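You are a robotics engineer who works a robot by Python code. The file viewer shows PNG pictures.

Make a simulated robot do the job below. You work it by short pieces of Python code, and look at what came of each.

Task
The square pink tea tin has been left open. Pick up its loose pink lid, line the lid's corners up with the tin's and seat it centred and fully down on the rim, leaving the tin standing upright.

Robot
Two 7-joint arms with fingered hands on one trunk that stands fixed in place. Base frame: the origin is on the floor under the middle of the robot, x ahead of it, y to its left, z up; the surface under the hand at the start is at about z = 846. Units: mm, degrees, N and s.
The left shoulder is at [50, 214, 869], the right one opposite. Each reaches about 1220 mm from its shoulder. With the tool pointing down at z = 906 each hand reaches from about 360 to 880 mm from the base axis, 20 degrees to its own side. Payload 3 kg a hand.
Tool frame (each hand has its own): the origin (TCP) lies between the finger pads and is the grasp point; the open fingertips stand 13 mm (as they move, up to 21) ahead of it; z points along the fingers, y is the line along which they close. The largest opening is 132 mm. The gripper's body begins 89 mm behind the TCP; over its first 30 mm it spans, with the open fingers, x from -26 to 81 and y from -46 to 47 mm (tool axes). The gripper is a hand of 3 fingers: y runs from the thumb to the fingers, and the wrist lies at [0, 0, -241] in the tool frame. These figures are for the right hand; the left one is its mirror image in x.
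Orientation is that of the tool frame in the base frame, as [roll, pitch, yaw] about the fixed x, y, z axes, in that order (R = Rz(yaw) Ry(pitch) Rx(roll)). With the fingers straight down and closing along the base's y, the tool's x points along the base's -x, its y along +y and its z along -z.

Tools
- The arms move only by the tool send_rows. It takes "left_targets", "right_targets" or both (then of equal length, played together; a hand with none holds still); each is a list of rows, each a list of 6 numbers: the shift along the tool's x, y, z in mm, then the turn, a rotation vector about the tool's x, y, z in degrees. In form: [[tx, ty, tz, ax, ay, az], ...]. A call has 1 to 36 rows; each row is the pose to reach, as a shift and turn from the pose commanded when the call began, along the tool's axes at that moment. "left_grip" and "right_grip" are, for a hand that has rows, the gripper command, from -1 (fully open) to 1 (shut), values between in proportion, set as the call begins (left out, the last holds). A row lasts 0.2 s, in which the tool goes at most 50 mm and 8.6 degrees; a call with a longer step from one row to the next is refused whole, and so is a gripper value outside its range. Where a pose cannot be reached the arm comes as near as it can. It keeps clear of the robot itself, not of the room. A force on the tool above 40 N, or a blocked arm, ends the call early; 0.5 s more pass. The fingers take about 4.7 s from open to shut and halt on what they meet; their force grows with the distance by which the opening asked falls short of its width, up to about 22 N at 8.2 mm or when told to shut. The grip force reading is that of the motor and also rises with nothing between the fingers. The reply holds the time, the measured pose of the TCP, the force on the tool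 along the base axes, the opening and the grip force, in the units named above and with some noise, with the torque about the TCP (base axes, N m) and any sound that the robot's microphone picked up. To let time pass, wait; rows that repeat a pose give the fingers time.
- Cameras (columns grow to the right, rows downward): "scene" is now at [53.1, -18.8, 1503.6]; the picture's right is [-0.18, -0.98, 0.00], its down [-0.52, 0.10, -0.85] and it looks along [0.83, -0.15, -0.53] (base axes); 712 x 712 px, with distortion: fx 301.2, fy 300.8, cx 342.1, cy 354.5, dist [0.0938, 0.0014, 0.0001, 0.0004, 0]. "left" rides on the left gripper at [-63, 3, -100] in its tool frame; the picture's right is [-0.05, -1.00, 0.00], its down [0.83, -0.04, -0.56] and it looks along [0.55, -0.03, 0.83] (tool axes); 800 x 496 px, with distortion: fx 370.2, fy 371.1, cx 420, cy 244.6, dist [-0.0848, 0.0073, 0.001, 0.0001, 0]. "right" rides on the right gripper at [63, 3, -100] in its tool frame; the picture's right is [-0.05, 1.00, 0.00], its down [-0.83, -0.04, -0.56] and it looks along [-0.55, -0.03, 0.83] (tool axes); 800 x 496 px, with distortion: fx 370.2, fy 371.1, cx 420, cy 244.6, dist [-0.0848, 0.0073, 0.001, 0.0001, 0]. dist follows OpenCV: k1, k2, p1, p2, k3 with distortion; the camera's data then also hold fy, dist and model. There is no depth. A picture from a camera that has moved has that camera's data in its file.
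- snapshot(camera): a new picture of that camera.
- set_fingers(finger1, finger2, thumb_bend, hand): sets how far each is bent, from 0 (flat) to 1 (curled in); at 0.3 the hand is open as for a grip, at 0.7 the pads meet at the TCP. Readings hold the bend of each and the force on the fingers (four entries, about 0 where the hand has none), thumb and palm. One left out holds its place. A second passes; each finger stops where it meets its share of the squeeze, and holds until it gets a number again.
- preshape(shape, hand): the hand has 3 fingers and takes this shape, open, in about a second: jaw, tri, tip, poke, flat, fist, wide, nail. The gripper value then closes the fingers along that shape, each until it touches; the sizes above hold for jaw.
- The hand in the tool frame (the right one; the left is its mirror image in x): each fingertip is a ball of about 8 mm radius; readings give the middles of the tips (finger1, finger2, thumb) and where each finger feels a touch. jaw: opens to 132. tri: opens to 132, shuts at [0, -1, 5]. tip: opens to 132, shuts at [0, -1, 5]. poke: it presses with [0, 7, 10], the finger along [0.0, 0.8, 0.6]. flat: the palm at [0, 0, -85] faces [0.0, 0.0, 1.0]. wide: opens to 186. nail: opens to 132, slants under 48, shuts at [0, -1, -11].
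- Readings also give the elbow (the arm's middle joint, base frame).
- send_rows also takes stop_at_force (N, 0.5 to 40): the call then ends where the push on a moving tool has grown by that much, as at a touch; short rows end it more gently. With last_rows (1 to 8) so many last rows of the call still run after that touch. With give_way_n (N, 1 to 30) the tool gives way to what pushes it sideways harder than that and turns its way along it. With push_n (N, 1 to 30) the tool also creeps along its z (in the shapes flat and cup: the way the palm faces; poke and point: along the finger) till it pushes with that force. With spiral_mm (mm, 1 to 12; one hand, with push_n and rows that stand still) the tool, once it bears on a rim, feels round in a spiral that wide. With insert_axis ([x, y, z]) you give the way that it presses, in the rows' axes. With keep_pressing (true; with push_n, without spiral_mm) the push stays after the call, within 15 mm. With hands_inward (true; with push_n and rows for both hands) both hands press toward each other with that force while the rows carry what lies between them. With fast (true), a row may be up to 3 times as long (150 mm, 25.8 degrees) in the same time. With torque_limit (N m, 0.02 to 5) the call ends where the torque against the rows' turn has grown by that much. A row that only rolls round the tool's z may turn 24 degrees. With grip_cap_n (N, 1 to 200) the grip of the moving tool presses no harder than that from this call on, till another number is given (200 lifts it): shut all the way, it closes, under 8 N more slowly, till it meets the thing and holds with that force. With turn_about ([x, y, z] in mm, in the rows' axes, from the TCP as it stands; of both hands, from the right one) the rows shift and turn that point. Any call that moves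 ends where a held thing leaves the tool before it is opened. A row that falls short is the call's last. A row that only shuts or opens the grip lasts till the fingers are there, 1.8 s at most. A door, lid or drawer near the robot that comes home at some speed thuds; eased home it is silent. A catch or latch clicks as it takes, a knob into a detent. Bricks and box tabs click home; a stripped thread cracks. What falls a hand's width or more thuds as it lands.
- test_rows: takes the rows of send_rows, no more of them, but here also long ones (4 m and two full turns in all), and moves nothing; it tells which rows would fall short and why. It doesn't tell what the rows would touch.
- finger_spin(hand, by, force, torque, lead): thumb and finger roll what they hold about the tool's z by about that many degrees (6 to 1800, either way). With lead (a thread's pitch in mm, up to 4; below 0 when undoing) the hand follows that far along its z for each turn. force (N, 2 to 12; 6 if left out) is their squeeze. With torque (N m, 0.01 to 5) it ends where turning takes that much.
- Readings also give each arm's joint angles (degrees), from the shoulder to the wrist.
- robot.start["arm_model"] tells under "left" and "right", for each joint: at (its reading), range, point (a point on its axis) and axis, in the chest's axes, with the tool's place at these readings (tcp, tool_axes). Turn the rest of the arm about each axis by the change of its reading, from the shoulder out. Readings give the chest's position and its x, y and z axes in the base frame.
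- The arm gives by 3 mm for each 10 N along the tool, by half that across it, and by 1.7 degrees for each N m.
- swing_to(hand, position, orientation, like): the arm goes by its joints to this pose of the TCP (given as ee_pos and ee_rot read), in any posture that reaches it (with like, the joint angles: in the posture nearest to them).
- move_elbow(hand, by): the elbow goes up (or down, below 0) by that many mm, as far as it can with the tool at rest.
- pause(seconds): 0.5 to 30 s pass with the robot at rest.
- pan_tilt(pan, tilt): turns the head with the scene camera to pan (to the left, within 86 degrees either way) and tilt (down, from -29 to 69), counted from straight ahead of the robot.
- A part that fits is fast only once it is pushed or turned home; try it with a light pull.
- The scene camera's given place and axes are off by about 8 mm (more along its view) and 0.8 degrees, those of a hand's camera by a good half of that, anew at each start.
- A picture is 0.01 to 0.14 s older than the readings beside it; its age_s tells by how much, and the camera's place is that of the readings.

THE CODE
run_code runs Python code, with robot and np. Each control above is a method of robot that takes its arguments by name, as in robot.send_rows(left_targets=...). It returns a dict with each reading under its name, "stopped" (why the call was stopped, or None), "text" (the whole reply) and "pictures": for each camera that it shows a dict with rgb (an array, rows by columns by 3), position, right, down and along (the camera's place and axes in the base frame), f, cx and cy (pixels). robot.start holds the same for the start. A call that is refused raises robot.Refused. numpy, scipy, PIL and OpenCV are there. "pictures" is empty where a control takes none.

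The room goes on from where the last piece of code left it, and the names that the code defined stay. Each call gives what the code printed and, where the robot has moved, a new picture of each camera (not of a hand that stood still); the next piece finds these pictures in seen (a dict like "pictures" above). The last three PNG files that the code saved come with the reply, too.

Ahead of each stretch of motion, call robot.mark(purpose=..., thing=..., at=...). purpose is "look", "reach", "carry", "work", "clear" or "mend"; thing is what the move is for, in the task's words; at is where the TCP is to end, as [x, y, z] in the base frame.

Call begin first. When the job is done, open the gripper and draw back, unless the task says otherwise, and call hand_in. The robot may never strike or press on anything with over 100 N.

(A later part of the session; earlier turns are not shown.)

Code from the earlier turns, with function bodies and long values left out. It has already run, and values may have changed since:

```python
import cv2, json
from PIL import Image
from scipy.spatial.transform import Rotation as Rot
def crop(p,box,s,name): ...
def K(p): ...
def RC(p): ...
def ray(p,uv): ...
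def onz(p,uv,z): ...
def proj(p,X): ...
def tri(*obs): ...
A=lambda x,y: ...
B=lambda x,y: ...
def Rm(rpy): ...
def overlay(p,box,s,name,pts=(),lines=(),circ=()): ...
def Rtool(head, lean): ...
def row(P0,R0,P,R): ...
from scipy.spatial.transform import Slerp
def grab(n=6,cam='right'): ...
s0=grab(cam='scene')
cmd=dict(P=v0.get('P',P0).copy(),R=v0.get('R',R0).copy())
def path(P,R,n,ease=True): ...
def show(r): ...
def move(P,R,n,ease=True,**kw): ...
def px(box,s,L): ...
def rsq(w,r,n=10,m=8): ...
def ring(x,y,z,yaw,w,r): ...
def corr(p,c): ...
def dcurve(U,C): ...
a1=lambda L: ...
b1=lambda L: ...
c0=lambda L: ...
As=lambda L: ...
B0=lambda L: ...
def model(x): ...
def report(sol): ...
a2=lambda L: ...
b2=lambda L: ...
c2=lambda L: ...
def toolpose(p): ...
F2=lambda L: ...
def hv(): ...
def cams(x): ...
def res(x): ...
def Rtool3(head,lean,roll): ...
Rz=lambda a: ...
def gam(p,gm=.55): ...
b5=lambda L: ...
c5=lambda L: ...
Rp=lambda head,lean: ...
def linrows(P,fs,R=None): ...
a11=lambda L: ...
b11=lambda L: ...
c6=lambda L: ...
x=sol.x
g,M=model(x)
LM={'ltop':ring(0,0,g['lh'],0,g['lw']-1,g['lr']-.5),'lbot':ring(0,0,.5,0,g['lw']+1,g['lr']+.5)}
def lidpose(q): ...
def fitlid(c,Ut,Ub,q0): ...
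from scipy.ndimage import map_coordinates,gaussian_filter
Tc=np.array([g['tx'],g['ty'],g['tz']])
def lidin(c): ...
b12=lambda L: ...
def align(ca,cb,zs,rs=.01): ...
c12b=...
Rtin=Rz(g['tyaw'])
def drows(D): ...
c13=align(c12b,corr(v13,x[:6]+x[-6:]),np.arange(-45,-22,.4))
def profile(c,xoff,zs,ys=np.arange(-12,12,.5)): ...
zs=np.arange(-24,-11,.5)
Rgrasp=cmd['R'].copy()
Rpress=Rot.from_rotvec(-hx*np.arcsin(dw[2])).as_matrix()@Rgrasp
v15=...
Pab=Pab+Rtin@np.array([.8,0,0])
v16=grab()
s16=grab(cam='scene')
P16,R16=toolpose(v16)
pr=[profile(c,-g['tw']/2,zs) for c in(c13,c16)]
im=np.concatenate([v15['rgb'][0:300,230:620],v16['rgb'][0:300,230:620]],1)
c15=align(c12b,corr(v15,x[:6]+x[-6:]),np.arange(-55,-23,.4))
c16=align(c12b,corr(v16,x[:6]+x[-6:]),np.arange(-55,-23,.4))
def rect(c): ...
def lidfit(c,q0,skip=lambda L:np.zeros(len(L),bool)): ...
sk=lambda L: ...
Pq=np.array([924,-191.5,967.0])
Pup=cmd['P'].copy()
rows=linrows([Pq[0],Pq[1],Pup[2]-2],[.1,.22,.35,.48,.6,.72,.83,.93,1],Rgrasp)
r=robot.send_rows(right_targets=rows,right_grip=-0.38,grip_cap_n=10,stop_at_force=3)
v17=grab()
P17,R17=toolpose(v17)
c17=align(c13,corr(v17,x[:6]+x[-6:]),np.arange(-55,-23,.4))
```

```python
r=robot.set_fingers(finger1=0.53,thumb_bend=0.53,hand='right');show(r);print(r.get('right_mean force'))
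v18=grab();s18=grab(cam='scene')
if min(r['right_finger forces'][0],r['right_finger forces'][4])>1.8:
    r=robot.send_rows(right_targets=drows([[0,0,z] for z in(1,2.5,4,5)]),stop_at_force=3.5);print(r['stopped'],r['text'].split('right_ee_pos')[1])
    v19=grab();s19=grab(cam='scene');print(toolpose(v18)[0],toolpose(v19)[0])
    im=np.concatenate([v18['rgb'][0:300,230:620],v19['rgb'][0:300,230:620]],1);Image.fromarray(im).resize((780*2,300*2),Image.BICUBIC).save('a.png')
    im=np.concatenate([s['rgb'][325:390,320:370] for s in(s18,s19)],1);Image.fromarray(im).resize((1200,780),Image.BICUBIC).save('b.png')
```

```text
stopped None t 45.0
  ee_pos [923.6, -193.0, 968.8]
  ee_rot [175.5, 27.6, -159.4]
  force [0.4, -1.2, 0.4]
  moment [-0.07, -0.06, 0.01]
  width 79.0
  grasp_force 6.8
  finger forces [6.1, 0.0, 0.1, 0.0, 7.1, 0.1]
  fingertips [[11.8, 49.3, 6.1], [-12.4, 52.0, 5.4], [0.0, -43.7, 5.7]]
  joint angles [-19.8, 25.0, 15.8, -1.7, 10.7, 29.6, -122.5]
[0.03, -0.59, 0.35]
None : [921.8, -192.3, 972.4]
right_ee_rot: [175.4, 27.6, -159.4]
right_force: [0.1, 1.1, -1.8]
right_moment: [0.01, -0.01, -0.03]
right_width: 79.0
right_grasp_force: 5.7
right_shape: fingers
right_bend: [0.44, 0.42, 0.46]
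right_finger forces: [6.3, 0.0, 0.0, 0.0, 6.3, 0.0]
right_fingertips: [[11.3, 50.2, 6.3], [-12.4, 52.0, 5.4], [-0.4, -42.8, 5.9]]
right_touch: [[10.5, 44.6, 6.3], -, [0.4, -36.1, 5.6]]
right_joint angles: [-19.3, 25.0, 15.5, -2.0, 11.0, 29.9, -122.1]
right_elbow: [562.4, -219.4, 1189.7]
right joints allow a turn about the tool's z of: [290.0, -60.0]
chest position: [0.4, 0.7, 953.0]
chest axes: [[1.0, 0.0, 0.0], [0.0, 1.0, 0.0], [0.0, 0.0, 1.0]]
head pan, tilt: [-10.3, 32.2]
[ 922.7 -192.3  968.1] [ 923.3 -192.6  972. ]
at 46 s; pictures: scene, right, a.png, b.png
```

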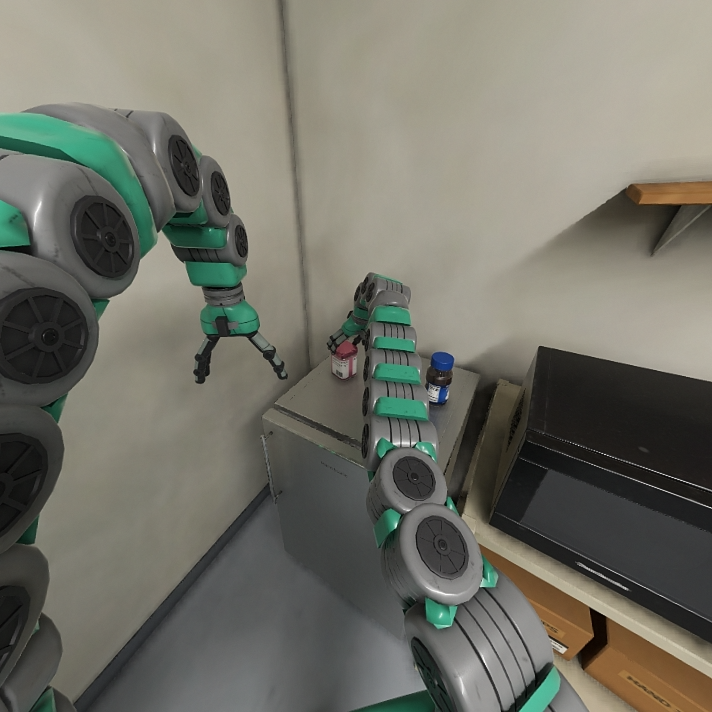

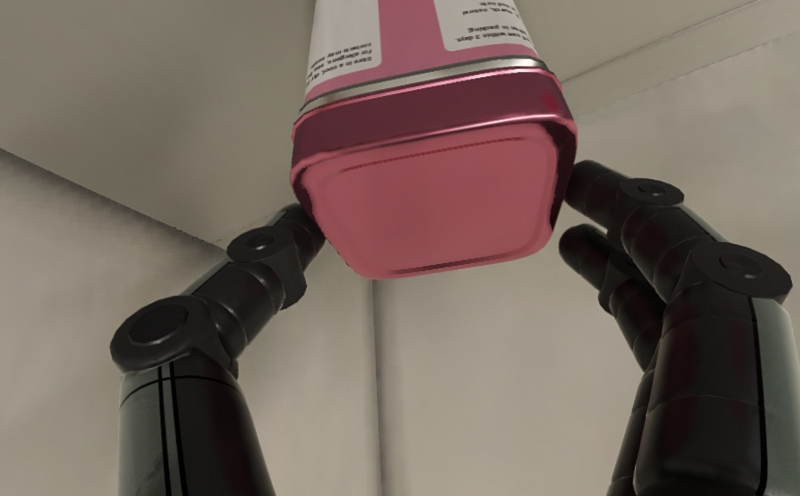

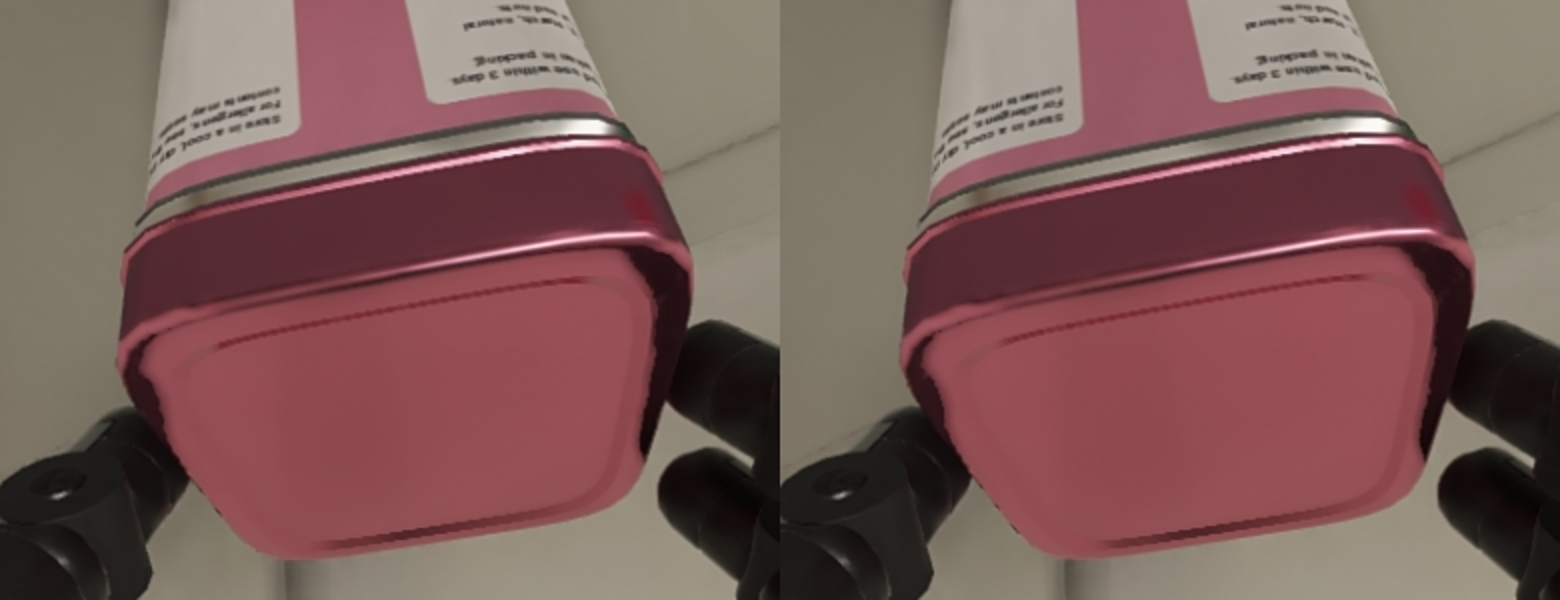

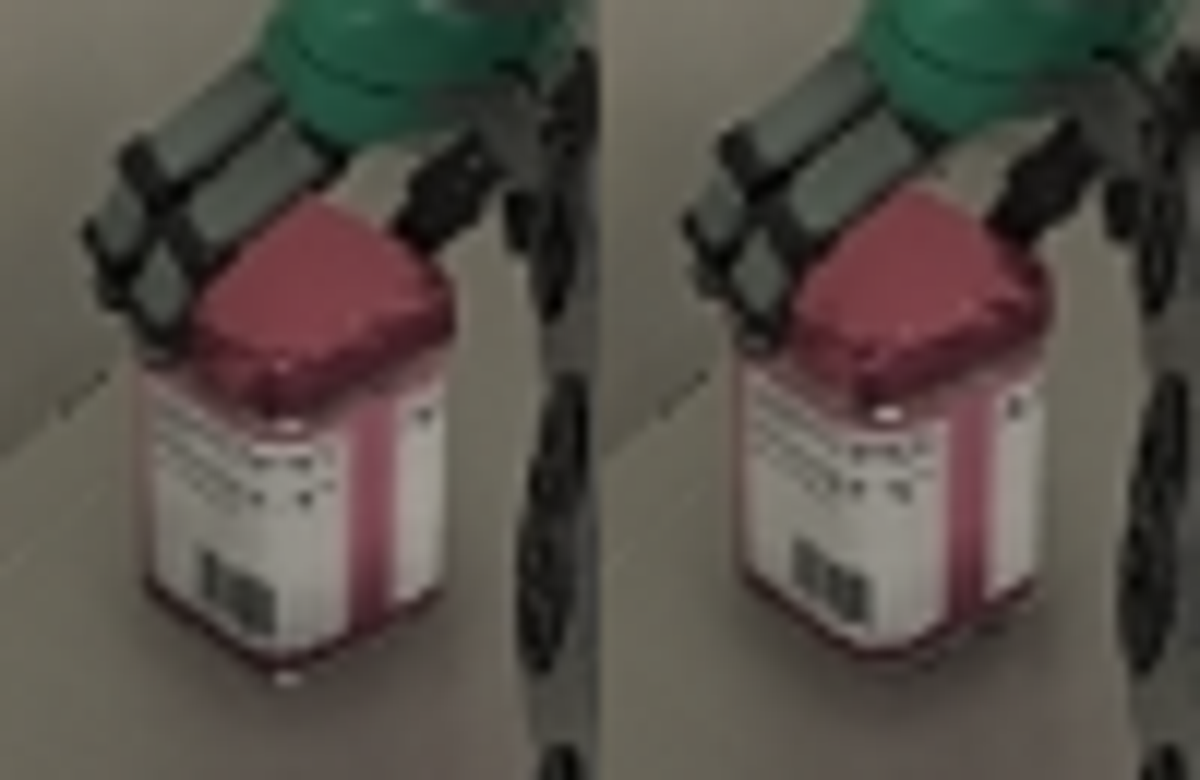

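```python
robot.mark(purpose='carry',thing='pink tea tin',at=[924,-191.5,966])
r=robot.send_rows(right_targets=drows([[0,0,-z] for z in(1.5,3,4.2,5.2,6)]),stop_at_force=3.5);show(r)
cmd['P']=np.array([924,-191.5,966.5])
Pe=np.array([790,-245,1095.]);Re=Rtool(18,24)
robot.mark(purpose='clear',thing='pink tea tin',at=Pe.tolist())
r=robot.set_fingers(finger1=0.38,finger2=0.38,thumb_bend=0.40,hand='right');show(r)
assert max(r['right_finger forces'])<.6
B_=[cmd['P'],cmd['P']+[-5,-3,55],cmd['P']+[-50,-22,95],Pe];n=9;sl=Slerp([0,1],Rot.from_matrix([cmd['R'],Re]));rows=[]
for i in range(1,n+1):
    t=i/n;t=.3*t+.7*(3*t*t-2*t**3)
    P=(1-t)**3*B_[0]+3*t*(1-t)**2*B_[1]+3*t*t*(1-t)*B_[2]+t**3*B_[3]
    rows.append([float(a) for a in row(cmd['P'],cmd['R'],P,sl(min(1,t*t)).as_matrix())])
t=robot.test_rows(right_targets=rows)['text'];print(t)
if t.startswith('every'):
    r=robot.send_rows(right_targets=rows,right_grip=-1);show(r);print('heard' in r['text'])
    v20=grab();s20=grab(cam='scene')
    im=np.concatenate([s['rgb'][325:425,300:470] for s in(s0,s20)],0);Image.fromarray(im).resize((170*6,200*6),Image.BICUBIC).save('a.png')
    u=proj(corr(v20,x[:6]),Tc-[0,0,40])[0].astype(int);crop(gam(v20,.8),(u[0]-100,max(0,u[1]-110),u[0]+100,u[1]+110),5,'b.png')
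```

```text
stopped None t 47.7
  ee_pos [924.5, -192.1, 967.1]
  ee_rot [175.4, 27.7, -159.4]
  force [0.2, 0.5, 1.4]
  moment [0.04, -0.02, -0.01]
  width 79.0
  grasp_force 6.5
  finger forces [6.4, 0.0, 0.0, 0.0, 6.4, 0.0]
  fingertips [[11.5, 51.1, 5.8], [-12.4, 52.0, 5.4], [-0.4, -42.8, 5.9]]
  joint angles [-19.6, 25.0, 15.7, -1.7, 10.9, 29.6, -122.4]
stopped None t 48.8
  ee_pos [923.8, -193.5, 966.5]
  ee_rot [175.4, 27.6, -159.4]
  force [0.4, -0.4, 0.8]
  moment [0.0, 0.0, 0.0]
  width 104.9
  grasp_force 0.1
  finger forces [0.0, 0.0, 0.0, 0.0, 0.0, 0.0]
  fingertips [[12.4, 61.0, 5.0], [-11.8, 60.6, 6.0], [0.0, -58.2, 3.9]]
  joint angles [-19.7, 25.0, 15.7, -1.6, 10.8, 29.5, -122.4]
every row is in reach
right fingertips at the last pose, as now bent (base frame): [[762.0, -191.0, 1086.0], [783.0, -185.0, 1095.0], [808.0, -301.0, 1092.0]]
stopped None t 51.0
  ee_pos [788.4, -246.9, 1094.4]
  ee_rot [-179.7, 24.2, -161.7]
  force [0.2, 0.3, 0.5]
  moment [-0.01, -0.02, 0.0]
  width 131.7
  grasp_force 0.0
  finger forces [0.1, 0.1, 0.0, 0.1, 0.0, 0.0]
  fingertips [[11.6, 74.8, 4.5], [-11.4, 74.1, 5.9], [0.1, -74.8, 4.0]]
  joint angles [-35.2, 11.6, 24.1, 6.7, -28.7, 27.2, -115.7]
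False
at 51 s; pictures: scene, right, a.png, b.png
```

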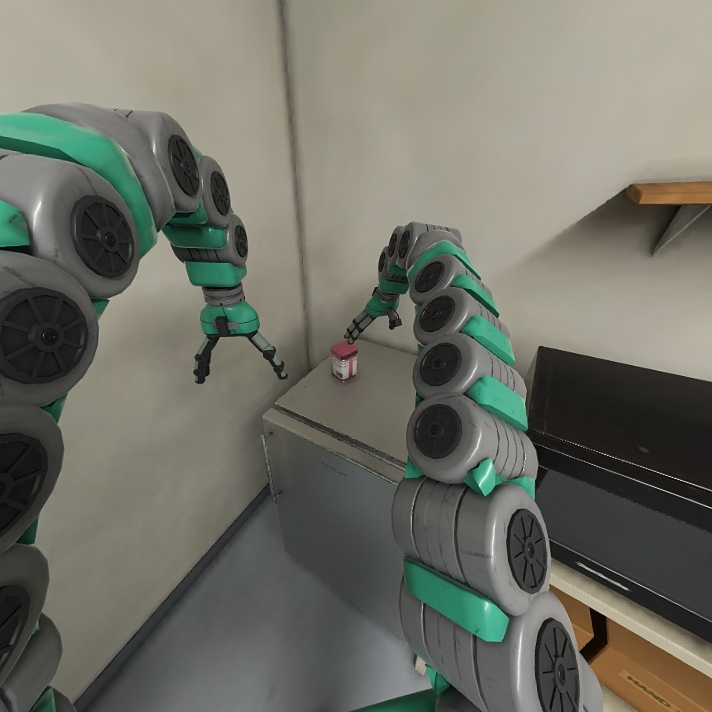

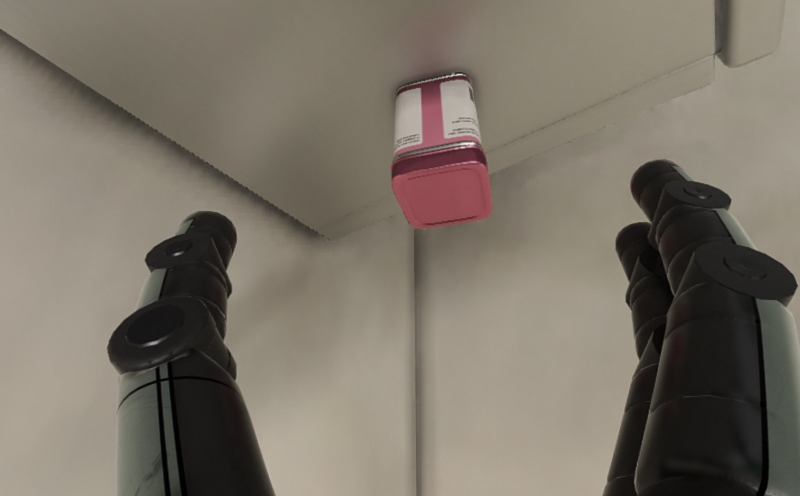

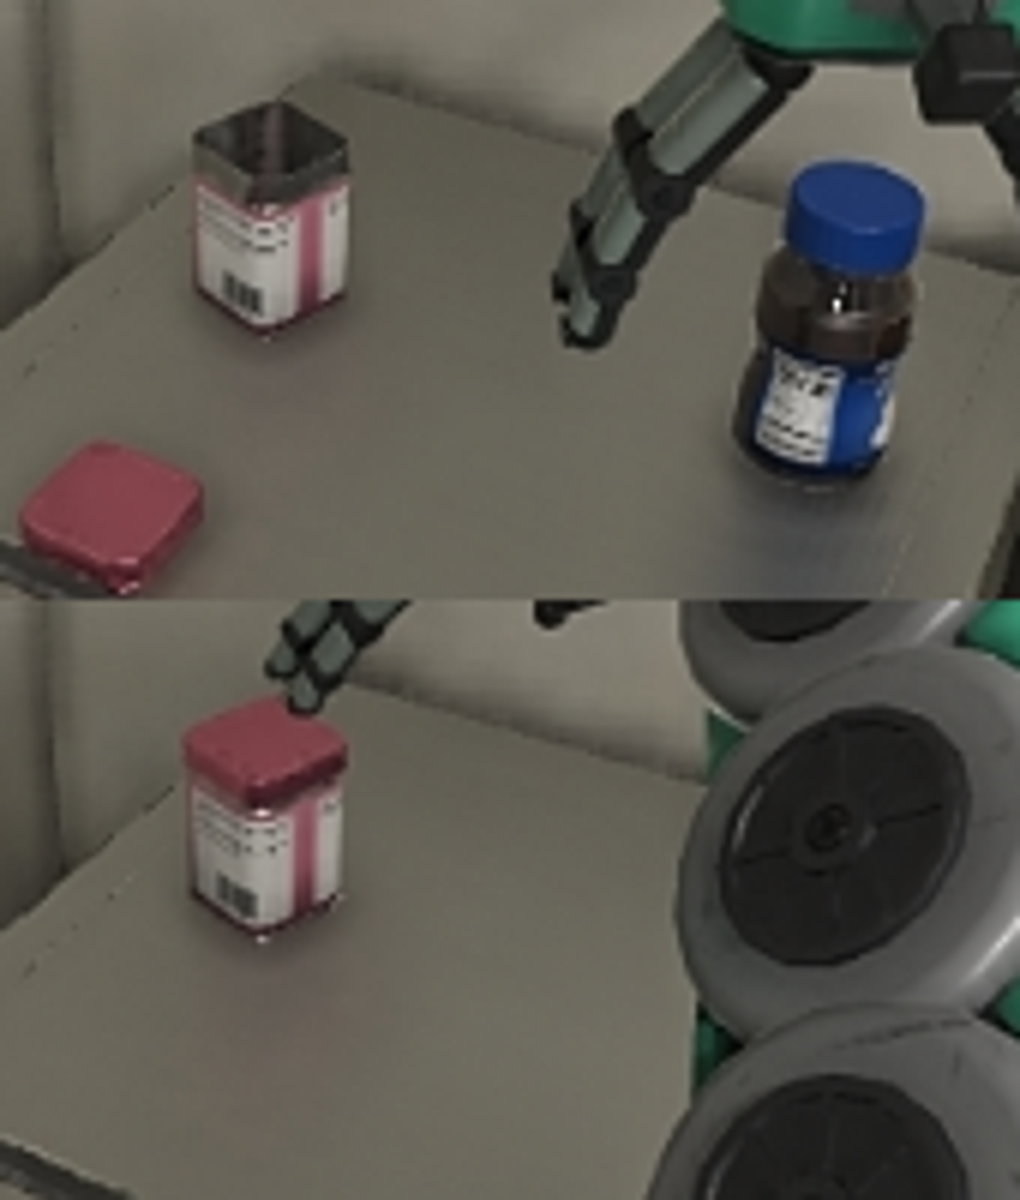

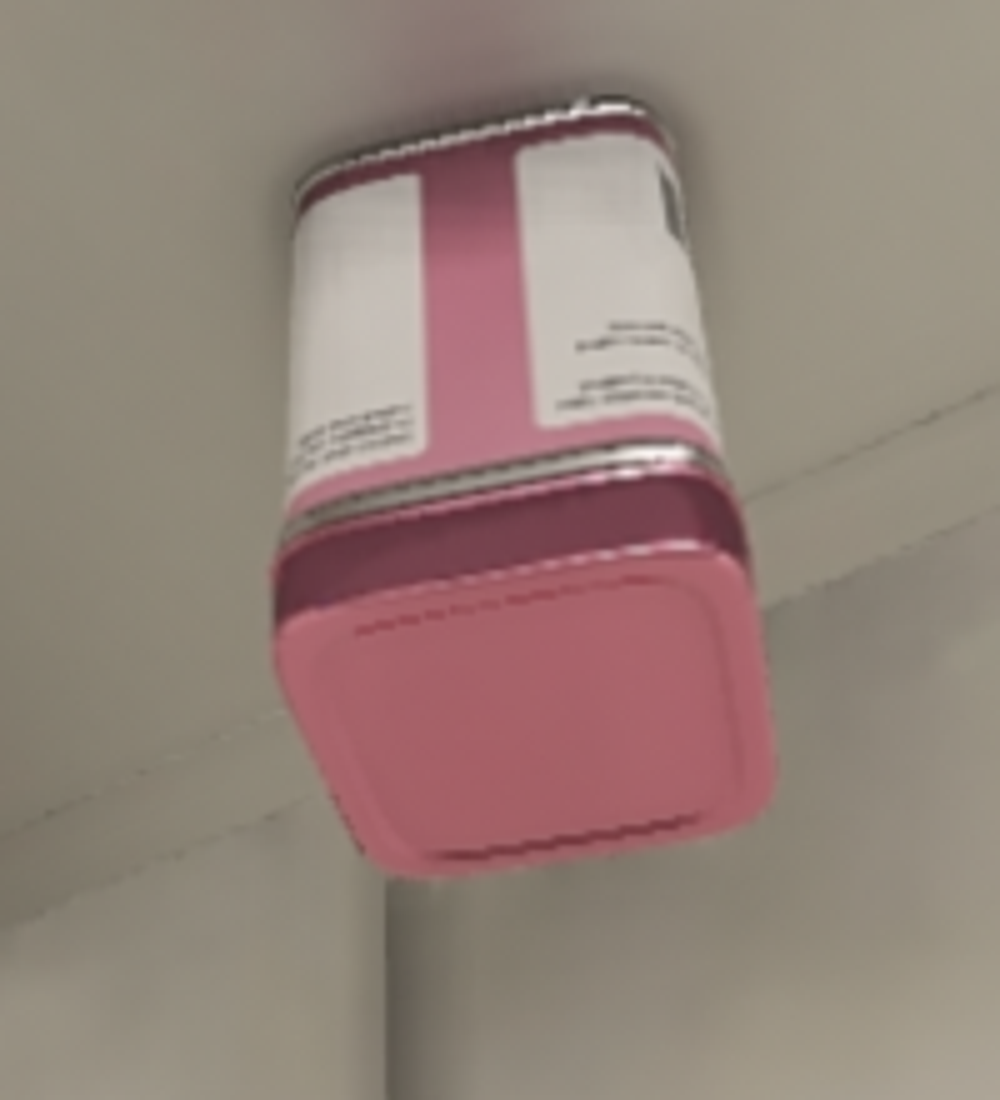

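Request:
hand_in()

```text
Handed in.
```

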